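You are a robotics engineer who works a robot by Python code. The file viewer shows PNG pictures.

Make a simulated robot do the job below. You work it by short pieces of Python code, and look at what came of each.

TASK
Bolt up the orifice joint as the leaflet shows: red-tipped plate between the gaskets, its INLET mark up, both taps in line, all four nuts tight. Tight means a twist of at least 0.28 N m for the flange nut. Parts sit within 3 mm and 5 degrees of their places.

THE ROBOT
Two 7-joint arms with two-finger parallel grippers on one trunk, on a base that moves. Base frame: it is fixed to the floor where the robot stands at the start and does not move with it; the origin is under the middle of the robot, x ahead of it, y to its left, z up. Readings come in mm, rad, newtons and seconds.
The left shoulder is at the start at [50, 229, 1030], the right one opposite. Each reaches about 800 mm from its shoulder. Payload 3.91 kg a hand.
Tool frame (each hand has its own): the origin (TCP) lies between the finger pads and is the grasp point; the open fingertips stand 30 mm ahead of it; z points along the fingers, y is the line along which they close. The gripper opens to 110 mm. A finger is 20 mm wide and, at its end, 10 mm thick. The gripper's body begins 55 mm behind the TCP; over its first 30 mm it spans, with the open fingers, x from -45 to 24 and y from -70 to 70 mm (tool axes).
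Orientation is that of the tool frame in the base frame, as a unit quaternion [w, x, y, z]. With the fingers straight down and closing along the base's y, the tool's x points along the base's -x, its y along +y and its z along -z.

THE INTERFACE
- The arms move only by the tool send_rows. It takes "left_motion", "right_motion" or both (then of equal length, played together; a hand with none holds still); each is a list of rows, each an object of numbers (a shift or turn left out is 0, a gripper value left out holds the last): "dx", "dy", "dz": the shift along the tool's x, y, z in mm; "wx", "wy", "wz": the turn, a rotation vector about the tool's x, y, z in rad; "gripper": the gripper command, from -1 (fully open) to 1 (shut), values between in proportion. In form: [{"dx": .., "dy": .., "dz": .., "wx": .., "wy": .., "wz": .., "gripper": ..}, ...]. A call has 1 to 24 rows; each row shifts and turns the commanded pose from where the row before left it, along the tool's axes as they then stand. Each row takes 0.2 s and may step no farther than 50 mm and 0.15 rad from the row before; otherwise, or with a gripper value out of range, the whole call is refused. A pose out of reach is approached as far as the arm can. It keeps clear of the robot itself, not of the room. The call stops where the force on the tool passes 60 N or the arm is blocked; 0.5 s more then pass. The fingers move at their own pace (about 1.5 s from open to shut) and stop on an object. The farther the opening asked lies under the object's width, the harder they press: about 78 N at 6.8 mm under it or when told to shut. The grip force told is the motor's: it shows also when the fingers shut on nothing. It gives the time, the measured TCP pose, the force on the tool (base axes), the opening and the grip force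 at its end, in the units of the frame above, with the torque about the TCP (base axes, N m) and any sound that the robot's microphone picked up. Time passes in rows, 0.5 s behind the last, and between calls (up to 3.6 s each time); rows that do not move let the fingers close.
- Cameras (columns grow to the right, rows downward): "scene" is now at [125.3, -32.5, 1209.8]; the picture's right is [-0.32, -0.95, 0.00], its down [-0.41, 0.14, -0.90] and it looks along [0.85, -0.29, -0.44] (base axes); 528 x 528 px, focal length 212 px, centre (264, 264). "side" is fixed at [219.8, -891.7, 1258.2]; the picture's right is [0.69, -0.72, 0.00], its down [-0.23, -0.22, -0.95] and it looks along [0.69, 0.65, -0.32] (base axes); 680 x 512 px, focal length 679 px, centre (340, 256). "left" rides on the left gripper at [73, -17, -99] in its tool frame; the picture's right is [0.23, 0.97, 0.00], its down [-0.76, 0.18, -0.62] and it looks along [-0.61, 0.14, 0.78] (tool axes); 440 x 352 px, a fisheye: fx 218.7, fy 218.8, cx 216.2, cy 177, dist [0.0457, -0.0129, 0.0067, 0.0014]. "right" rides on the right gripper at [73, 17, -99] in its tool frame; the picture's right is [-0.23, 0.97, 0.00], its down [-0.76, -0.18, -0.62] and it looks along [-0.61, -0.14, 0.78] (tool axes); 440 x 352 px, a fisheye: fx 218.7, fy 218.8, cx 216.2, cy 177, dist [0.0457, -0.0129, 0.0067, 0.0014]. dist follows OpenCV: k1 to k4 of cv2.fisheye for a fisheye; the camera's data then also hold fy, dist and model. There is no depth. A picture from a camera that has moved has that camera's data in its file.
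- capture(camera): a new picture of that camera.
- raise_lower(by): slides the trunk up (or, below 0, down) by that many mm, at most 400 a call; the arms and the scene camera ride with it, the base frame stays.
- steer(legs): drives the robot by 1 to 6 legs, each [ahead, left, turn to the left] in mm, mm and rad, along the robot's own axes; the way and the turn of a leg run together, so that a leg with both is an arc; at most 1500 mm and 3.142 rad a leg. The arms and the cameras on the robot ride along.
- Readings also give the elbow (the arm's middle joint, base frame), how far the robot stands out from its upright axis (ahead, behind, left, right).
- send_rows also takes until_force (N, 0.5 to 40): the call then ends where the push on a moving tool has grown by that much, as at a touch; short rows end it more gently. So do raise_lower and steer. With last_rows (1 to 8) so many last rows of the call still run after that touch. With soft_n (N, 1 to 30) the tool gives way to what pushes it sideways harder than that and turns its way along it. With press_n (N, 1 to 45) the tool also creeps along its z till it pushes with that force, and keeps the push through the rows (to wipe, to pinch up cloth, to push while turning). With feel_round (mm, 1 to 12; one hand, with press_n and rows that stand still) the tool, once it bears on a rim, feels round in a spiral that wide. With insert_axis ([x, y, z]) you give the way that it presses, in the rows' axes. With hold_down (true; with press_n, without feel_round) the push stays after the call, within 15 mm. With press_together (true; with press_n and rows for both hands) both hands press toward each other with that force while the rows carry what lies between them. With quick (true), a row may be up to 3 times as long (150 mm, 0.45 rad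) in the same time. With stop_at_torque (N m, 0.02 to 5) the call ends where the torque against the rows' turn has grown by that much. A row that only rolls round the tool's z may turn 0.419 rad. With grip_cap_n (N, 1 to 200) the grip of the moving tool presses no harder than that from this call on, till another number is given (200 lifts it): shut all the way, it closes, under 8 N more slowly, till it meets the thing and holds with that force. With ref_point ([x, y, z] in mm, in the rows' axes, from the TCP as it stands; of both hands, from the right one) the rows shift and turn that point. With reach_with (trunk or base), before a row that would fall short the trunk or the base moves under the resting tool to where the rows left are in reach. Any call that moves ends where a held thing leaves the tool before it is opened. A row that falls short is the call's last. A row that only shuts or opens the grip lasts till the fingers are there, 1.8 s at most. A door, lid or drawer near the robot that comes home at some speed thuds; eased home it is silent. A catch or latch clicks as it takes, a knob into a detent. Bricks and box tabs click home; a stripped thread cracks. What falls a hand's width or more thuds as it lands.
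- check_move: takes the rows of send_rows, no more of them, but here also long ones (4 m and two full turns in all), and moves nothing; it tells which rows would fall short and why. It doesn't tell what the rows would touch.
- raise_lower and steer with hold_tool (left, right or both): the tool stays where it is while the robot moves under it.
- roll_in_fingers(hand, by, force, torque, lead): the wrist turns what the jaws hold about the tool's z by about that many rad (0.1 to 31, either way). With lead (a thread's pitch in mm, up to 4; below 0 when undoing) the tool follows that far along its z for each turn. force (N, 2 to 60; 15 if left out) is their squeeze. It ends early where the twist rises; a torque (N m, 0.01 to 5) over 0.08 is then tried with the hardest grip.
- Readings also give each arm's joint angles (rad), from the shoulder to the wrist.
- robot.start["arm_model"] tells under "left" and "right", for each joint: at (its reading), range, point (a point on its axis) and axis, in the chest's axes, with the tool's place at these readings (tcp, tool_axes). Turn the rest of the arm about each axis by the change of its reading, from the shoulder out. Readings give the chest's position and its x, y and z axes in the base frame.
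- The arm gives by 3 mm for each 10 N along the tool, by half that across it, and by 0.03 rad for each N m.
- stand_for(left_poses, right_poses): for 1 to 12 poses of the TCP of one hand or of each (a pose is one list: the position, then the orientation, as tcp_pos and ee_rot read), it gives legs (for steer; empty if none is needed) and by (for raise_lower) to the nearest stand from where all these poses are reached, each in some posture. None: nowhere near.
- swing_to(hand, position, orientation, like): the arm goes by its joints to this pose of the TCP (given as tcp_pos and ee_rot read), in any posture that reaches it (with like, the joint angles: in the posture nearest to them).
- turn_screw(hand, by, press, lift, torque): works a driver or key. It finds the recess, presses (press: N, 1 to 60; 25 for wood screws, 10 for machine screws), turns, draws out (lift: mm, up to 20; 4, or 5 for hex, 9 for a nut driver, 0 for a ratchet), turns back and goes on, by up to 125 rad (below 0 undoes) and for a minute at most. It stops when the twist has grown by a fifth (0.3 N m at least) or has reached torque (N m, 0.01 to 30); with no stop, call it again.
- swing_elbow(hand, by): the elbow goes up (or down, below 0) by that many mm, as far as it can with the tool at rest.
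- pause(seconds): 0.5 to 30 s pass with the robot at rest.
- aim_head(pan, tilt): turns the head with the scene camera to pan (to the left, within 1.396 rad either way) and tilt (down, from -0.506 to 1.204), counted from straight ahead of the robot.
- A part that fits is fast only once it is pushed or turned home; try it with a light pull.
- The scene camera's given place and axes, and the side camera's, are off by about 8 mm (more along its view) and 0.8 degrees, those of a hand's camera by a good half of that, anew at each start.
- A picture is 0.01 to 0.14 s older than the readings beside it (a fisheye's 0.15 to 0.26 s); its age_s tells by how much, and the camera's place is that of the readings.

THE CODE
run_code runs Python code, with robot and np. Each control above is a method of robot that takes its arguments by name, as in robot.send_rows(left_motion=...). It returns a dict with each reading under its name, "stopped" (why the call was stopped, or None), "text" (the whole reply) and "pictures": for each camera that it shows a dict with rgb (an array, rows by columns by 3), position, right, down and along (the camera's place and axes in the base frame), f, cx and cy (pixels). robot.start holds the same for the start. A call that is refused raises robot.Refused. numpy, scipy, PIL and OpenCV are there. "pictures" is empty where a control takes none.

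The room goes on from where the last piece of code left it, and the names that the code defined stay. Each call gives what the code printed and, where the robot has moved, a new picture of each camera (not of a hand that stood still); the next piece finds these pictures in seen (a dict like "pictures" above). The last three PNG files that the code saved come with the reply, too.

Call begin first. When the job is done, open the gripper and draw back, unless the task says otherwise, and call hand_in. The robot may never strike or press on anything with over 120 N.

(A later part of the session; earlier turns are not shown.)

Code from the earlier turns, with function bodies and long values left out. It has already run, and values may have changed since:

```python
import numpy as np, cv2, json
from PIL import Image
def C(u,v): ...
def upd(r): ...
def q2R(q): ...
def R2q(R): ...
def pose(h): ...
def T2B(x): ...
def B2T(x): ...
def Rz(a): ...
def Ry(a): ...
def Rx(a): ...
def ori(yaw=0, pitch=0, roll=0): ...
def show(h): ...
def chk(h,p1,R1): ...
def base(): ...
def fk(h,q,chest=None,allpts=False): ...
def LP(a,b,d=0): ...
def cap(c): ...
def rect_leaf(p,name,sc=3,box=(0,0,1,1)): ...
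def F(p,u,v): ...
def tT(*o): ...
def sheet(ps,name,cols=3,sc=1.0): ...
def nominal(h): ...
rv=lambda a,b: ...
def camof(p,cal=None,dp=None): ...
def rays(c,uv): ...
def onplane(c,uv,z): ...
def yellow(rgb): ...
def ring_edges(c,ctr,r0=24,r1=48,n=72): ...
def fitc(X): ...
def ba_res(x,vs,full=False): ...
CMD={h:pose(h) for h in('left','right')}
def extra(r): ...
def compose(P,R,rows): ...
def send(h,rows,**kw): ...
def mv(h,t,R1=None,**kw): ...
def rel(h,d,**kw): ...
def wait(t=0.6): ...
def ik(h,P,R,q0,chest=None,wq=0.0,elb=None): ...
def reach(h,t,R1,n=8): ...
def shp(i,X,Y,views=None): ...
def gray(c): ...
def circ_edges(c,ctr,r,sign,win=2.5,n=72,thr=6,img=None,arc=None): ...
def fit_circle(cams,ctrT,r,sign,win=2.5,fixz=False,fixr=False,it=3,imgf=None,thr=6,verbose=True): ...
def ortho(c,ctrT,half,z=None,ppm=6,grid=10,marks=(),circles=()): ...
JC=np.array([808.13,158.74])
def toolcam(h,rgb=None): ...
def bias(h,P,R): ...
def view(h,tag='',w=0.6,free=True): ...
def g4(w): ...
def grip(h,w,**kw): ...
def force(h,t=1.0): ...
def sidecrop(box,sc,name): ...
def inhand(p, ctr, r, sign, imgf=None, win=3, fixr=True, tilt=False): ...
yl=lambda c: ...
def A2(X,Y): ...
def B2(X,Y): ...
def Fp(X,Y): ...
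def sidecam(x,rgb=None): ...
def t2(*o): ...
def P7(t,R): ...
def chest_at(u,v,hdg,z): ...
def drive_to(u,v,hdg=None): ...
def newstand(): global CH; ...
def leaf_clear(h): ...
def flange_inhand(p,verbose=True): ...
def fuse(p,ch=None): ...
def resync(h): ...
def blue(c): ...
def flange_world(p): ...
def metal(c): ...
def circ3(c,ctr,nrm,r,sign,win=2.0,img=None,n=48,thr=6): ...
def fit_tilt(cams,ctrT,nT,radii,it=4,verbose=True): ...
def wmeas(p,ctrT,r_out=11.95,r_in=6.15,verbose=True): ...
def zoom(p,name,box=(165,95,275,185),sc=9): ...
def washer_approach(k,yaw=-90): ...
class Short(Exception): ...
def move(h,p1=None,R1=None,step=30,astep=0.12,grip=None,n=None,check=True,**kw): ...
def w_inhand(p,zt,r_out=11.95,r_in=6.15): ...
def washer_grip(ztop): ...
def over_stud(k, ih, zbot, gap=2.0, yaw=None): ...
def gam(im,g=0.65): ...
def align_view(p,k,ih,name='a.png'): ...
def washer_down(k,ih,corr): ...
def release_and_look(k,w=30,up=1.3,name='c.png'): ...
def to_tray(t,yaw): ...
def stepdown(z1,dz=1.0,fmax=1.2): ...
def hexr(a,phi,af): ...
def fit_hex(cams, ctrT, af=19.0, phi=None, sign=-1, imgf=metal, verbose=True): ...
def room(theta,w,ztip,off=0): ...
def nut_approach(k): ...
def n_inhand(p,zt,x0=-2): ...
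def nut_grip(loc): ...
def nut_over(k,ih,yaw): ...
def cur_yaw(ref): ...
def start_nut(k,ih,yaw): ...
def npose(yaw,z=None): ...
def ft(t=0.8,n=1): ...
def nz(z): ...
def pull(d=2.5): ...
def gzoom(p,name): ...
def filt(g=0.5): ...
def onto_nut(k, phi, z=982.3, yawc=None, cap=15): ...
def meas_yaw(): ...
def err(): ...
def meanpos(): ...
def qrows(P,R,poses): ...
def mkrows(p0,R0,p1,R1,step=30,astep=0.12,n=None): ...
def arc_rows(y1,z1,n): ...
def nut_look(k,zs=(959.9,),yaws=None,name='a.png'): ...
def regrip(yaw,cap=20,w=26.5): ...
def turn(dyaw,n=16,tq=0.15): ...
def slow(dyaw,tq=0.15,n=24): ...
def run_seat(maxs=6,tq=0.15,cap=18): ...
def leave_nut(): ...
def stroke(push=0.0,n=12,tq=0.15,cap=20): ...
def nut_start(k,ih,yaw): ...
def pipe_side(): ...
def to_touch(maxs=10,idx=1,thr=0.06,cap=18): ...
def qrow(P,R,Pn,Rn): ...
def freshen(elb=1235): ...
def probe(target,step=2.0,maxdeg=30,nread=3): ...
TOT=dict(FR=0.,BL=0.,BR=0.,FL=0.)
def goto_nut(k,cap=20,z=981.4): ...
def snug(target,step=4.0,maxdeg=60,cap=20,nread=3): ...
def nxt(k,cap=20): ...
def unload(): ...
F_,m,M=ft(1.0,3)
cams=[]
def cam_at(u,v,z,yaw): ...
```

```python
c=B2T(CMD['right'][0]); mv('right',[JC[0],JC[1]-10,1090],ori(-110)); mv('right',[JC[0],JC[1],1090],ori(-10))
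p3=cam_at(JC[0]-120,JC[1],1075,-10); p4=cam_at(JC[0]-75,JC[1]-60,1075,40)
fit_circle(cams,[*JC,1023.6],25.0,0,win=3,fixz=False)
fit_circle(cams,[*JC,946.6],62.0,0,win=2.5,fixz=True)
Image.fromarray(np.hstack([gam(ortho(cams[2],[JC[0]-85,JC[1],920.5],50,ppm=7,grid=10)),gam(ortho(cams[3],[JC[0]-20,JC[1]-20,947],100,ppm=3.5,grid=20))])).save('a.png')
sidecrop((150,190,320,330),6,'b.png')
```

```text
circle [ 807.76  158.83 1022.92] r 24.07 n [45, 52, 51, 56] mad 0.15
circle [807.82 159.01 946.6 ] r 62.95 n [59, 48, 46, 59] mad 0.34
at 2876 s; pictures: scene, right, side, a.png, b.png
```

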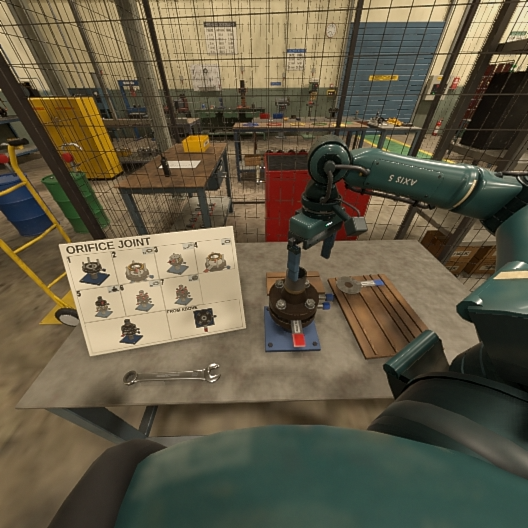

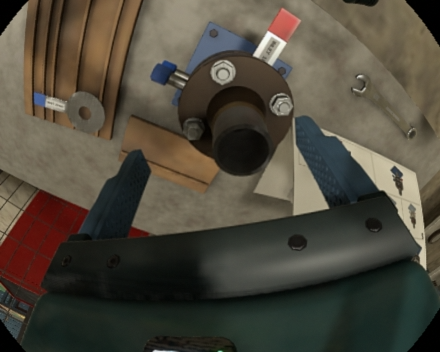

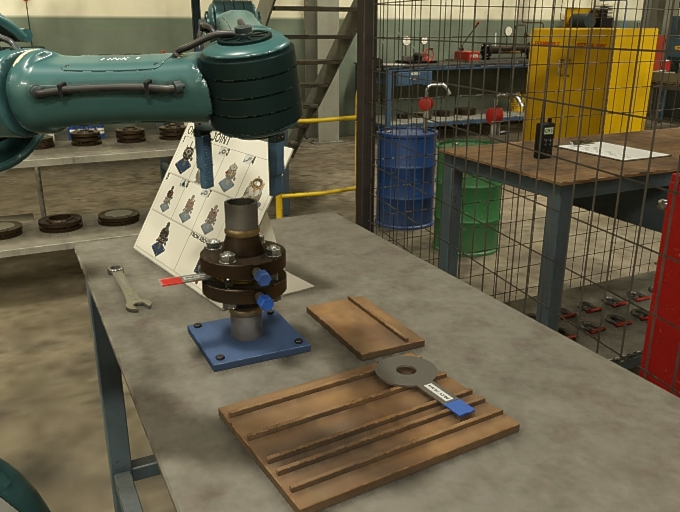

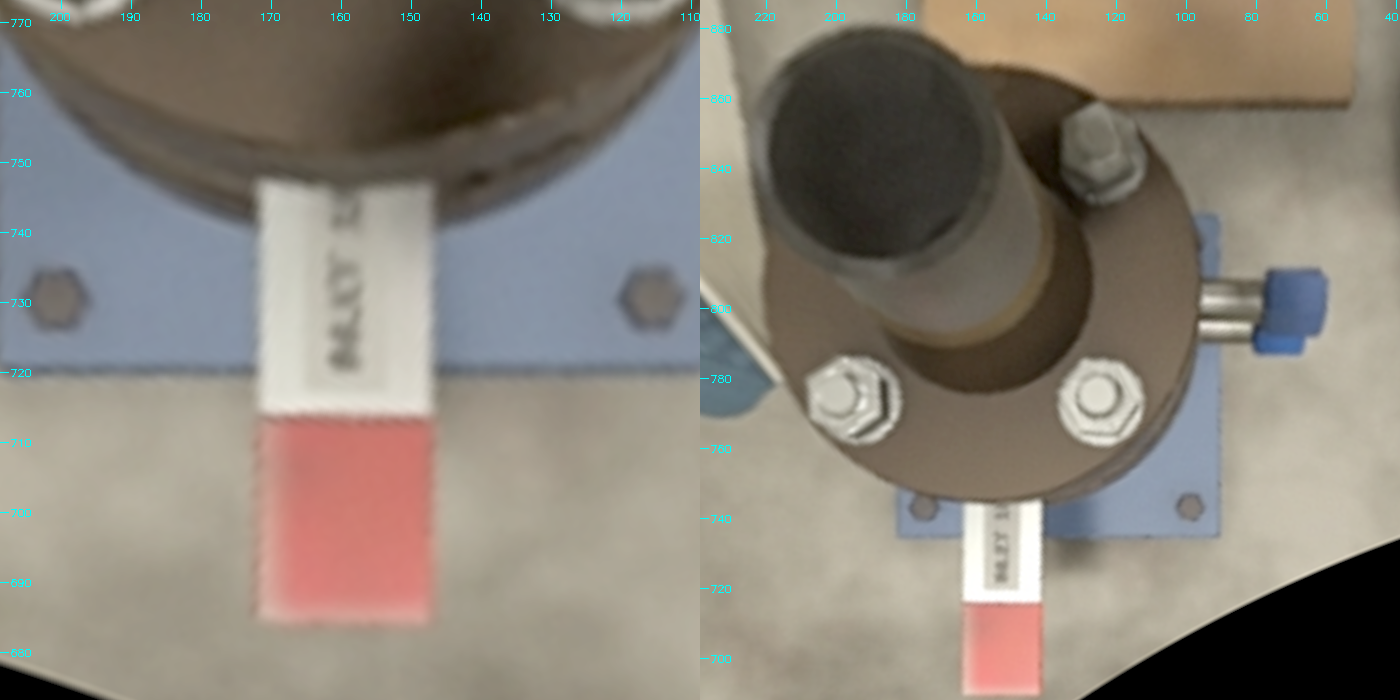

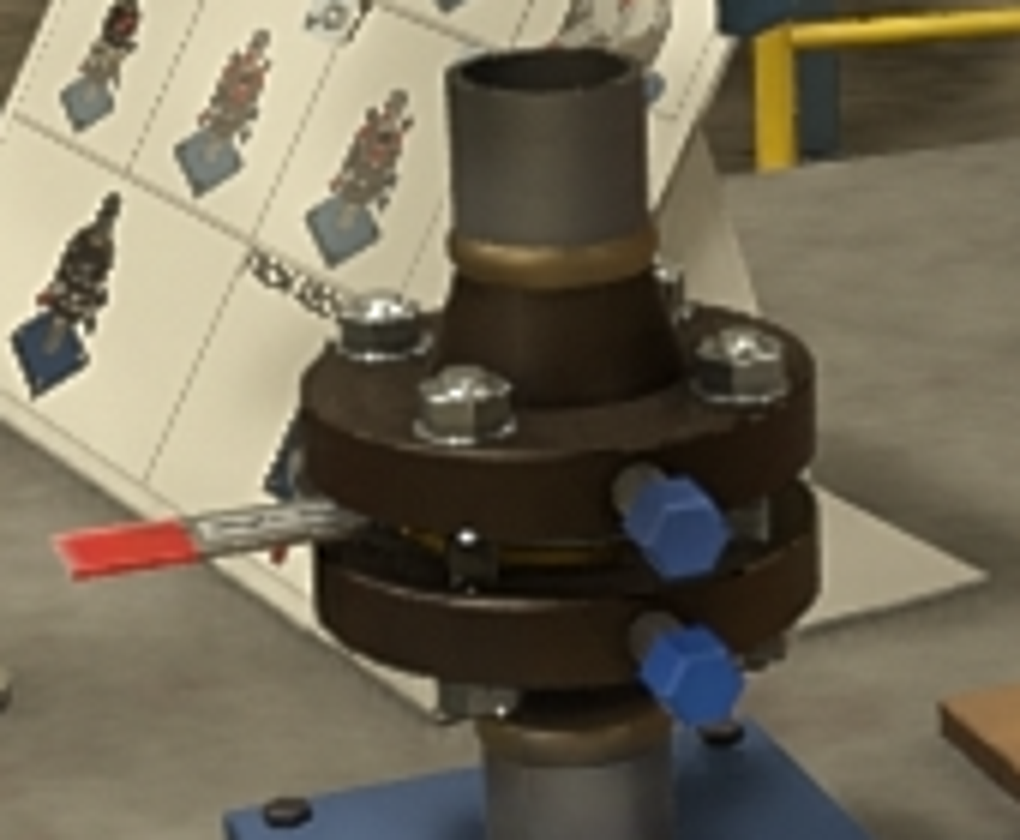

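```python
rel('right',[0,0,60]); mv('right',[700,20,1160],ori(0),grip=-1.0); pause_=wait(2.0); show('right'); show('left')
a=np.asarray(robot.start['pictures']['side']['rgb']); b=np.asarray(cap('side')['rgb'])
Image.fromarray(np.hstack([a[100:,40:560],b[100:,40:560]]).astype(np.uint8)).resize((1560,618),Image.LANCZOS).save('a.png')
```

```text
right T [ 699.5   20.5 1160.4] z [ 0.002 -0.002 -1.   ] y [-0.002  1.    -0.002] F [ 0.  -0.3  0.3] M [0.01 0.   0.  ] w 110.1 g 0.0 q [1.695, 1.712, -1.026, 2.407, -1.056, 2.012, -1.813] elb [ 617. -230. 1214.] stop None
left T [ 468.1  620.6 1236.8] z [-0.001  0.002 -1.   ] y [-0.501  0.866  0.002] F [ 0.9 -0.   0.2] M [-0.05  0.01  0.02] w 109.9 g 0.1 q [2.264, 1.136, -1.574, 2.047, -0.995, 1.972, -2.11] elb [ 219.  741. 1302.] stop None
at 2881 s; pictures: scene, right, side, a.png
```

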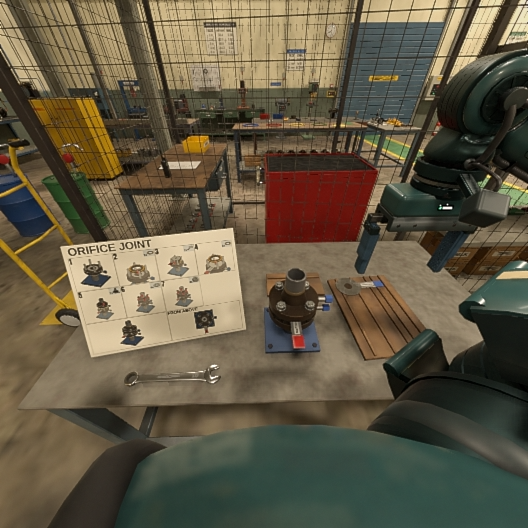

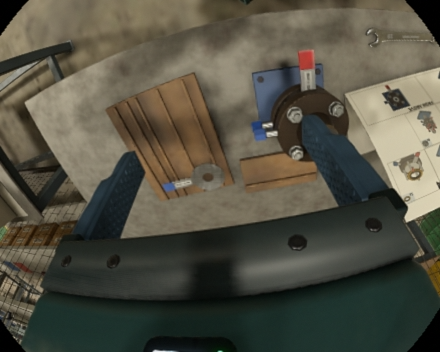

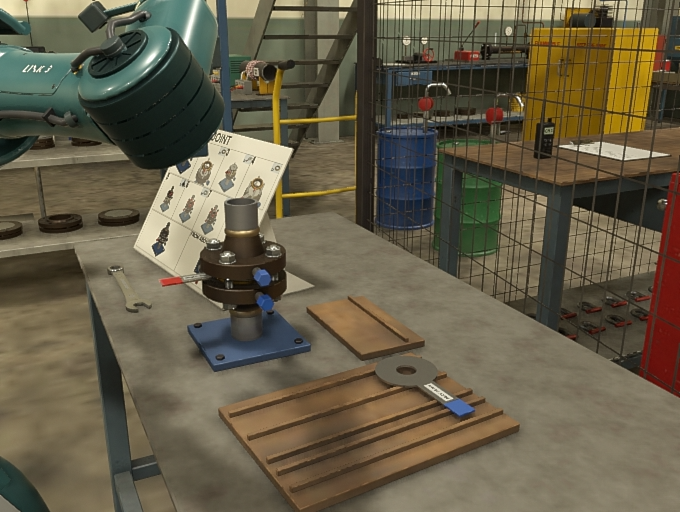

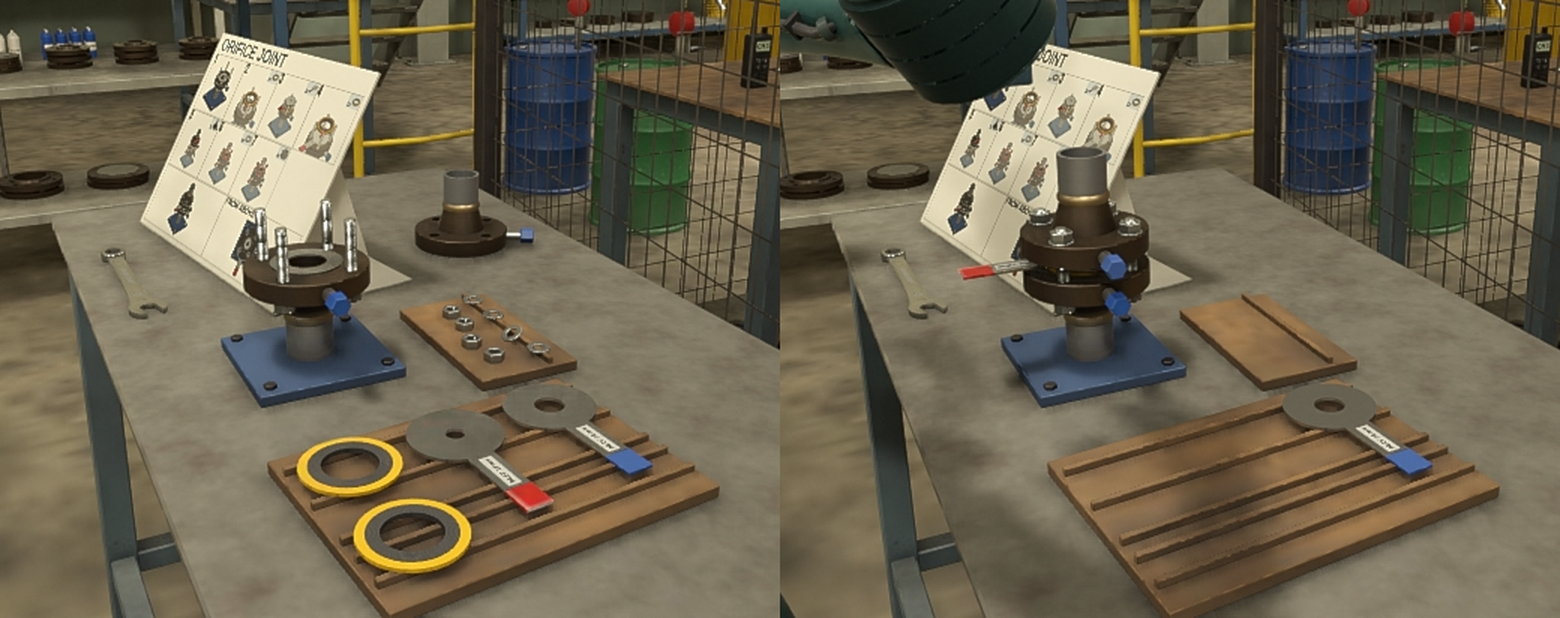

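Request:
hand_in()

```text
Handed in.
```

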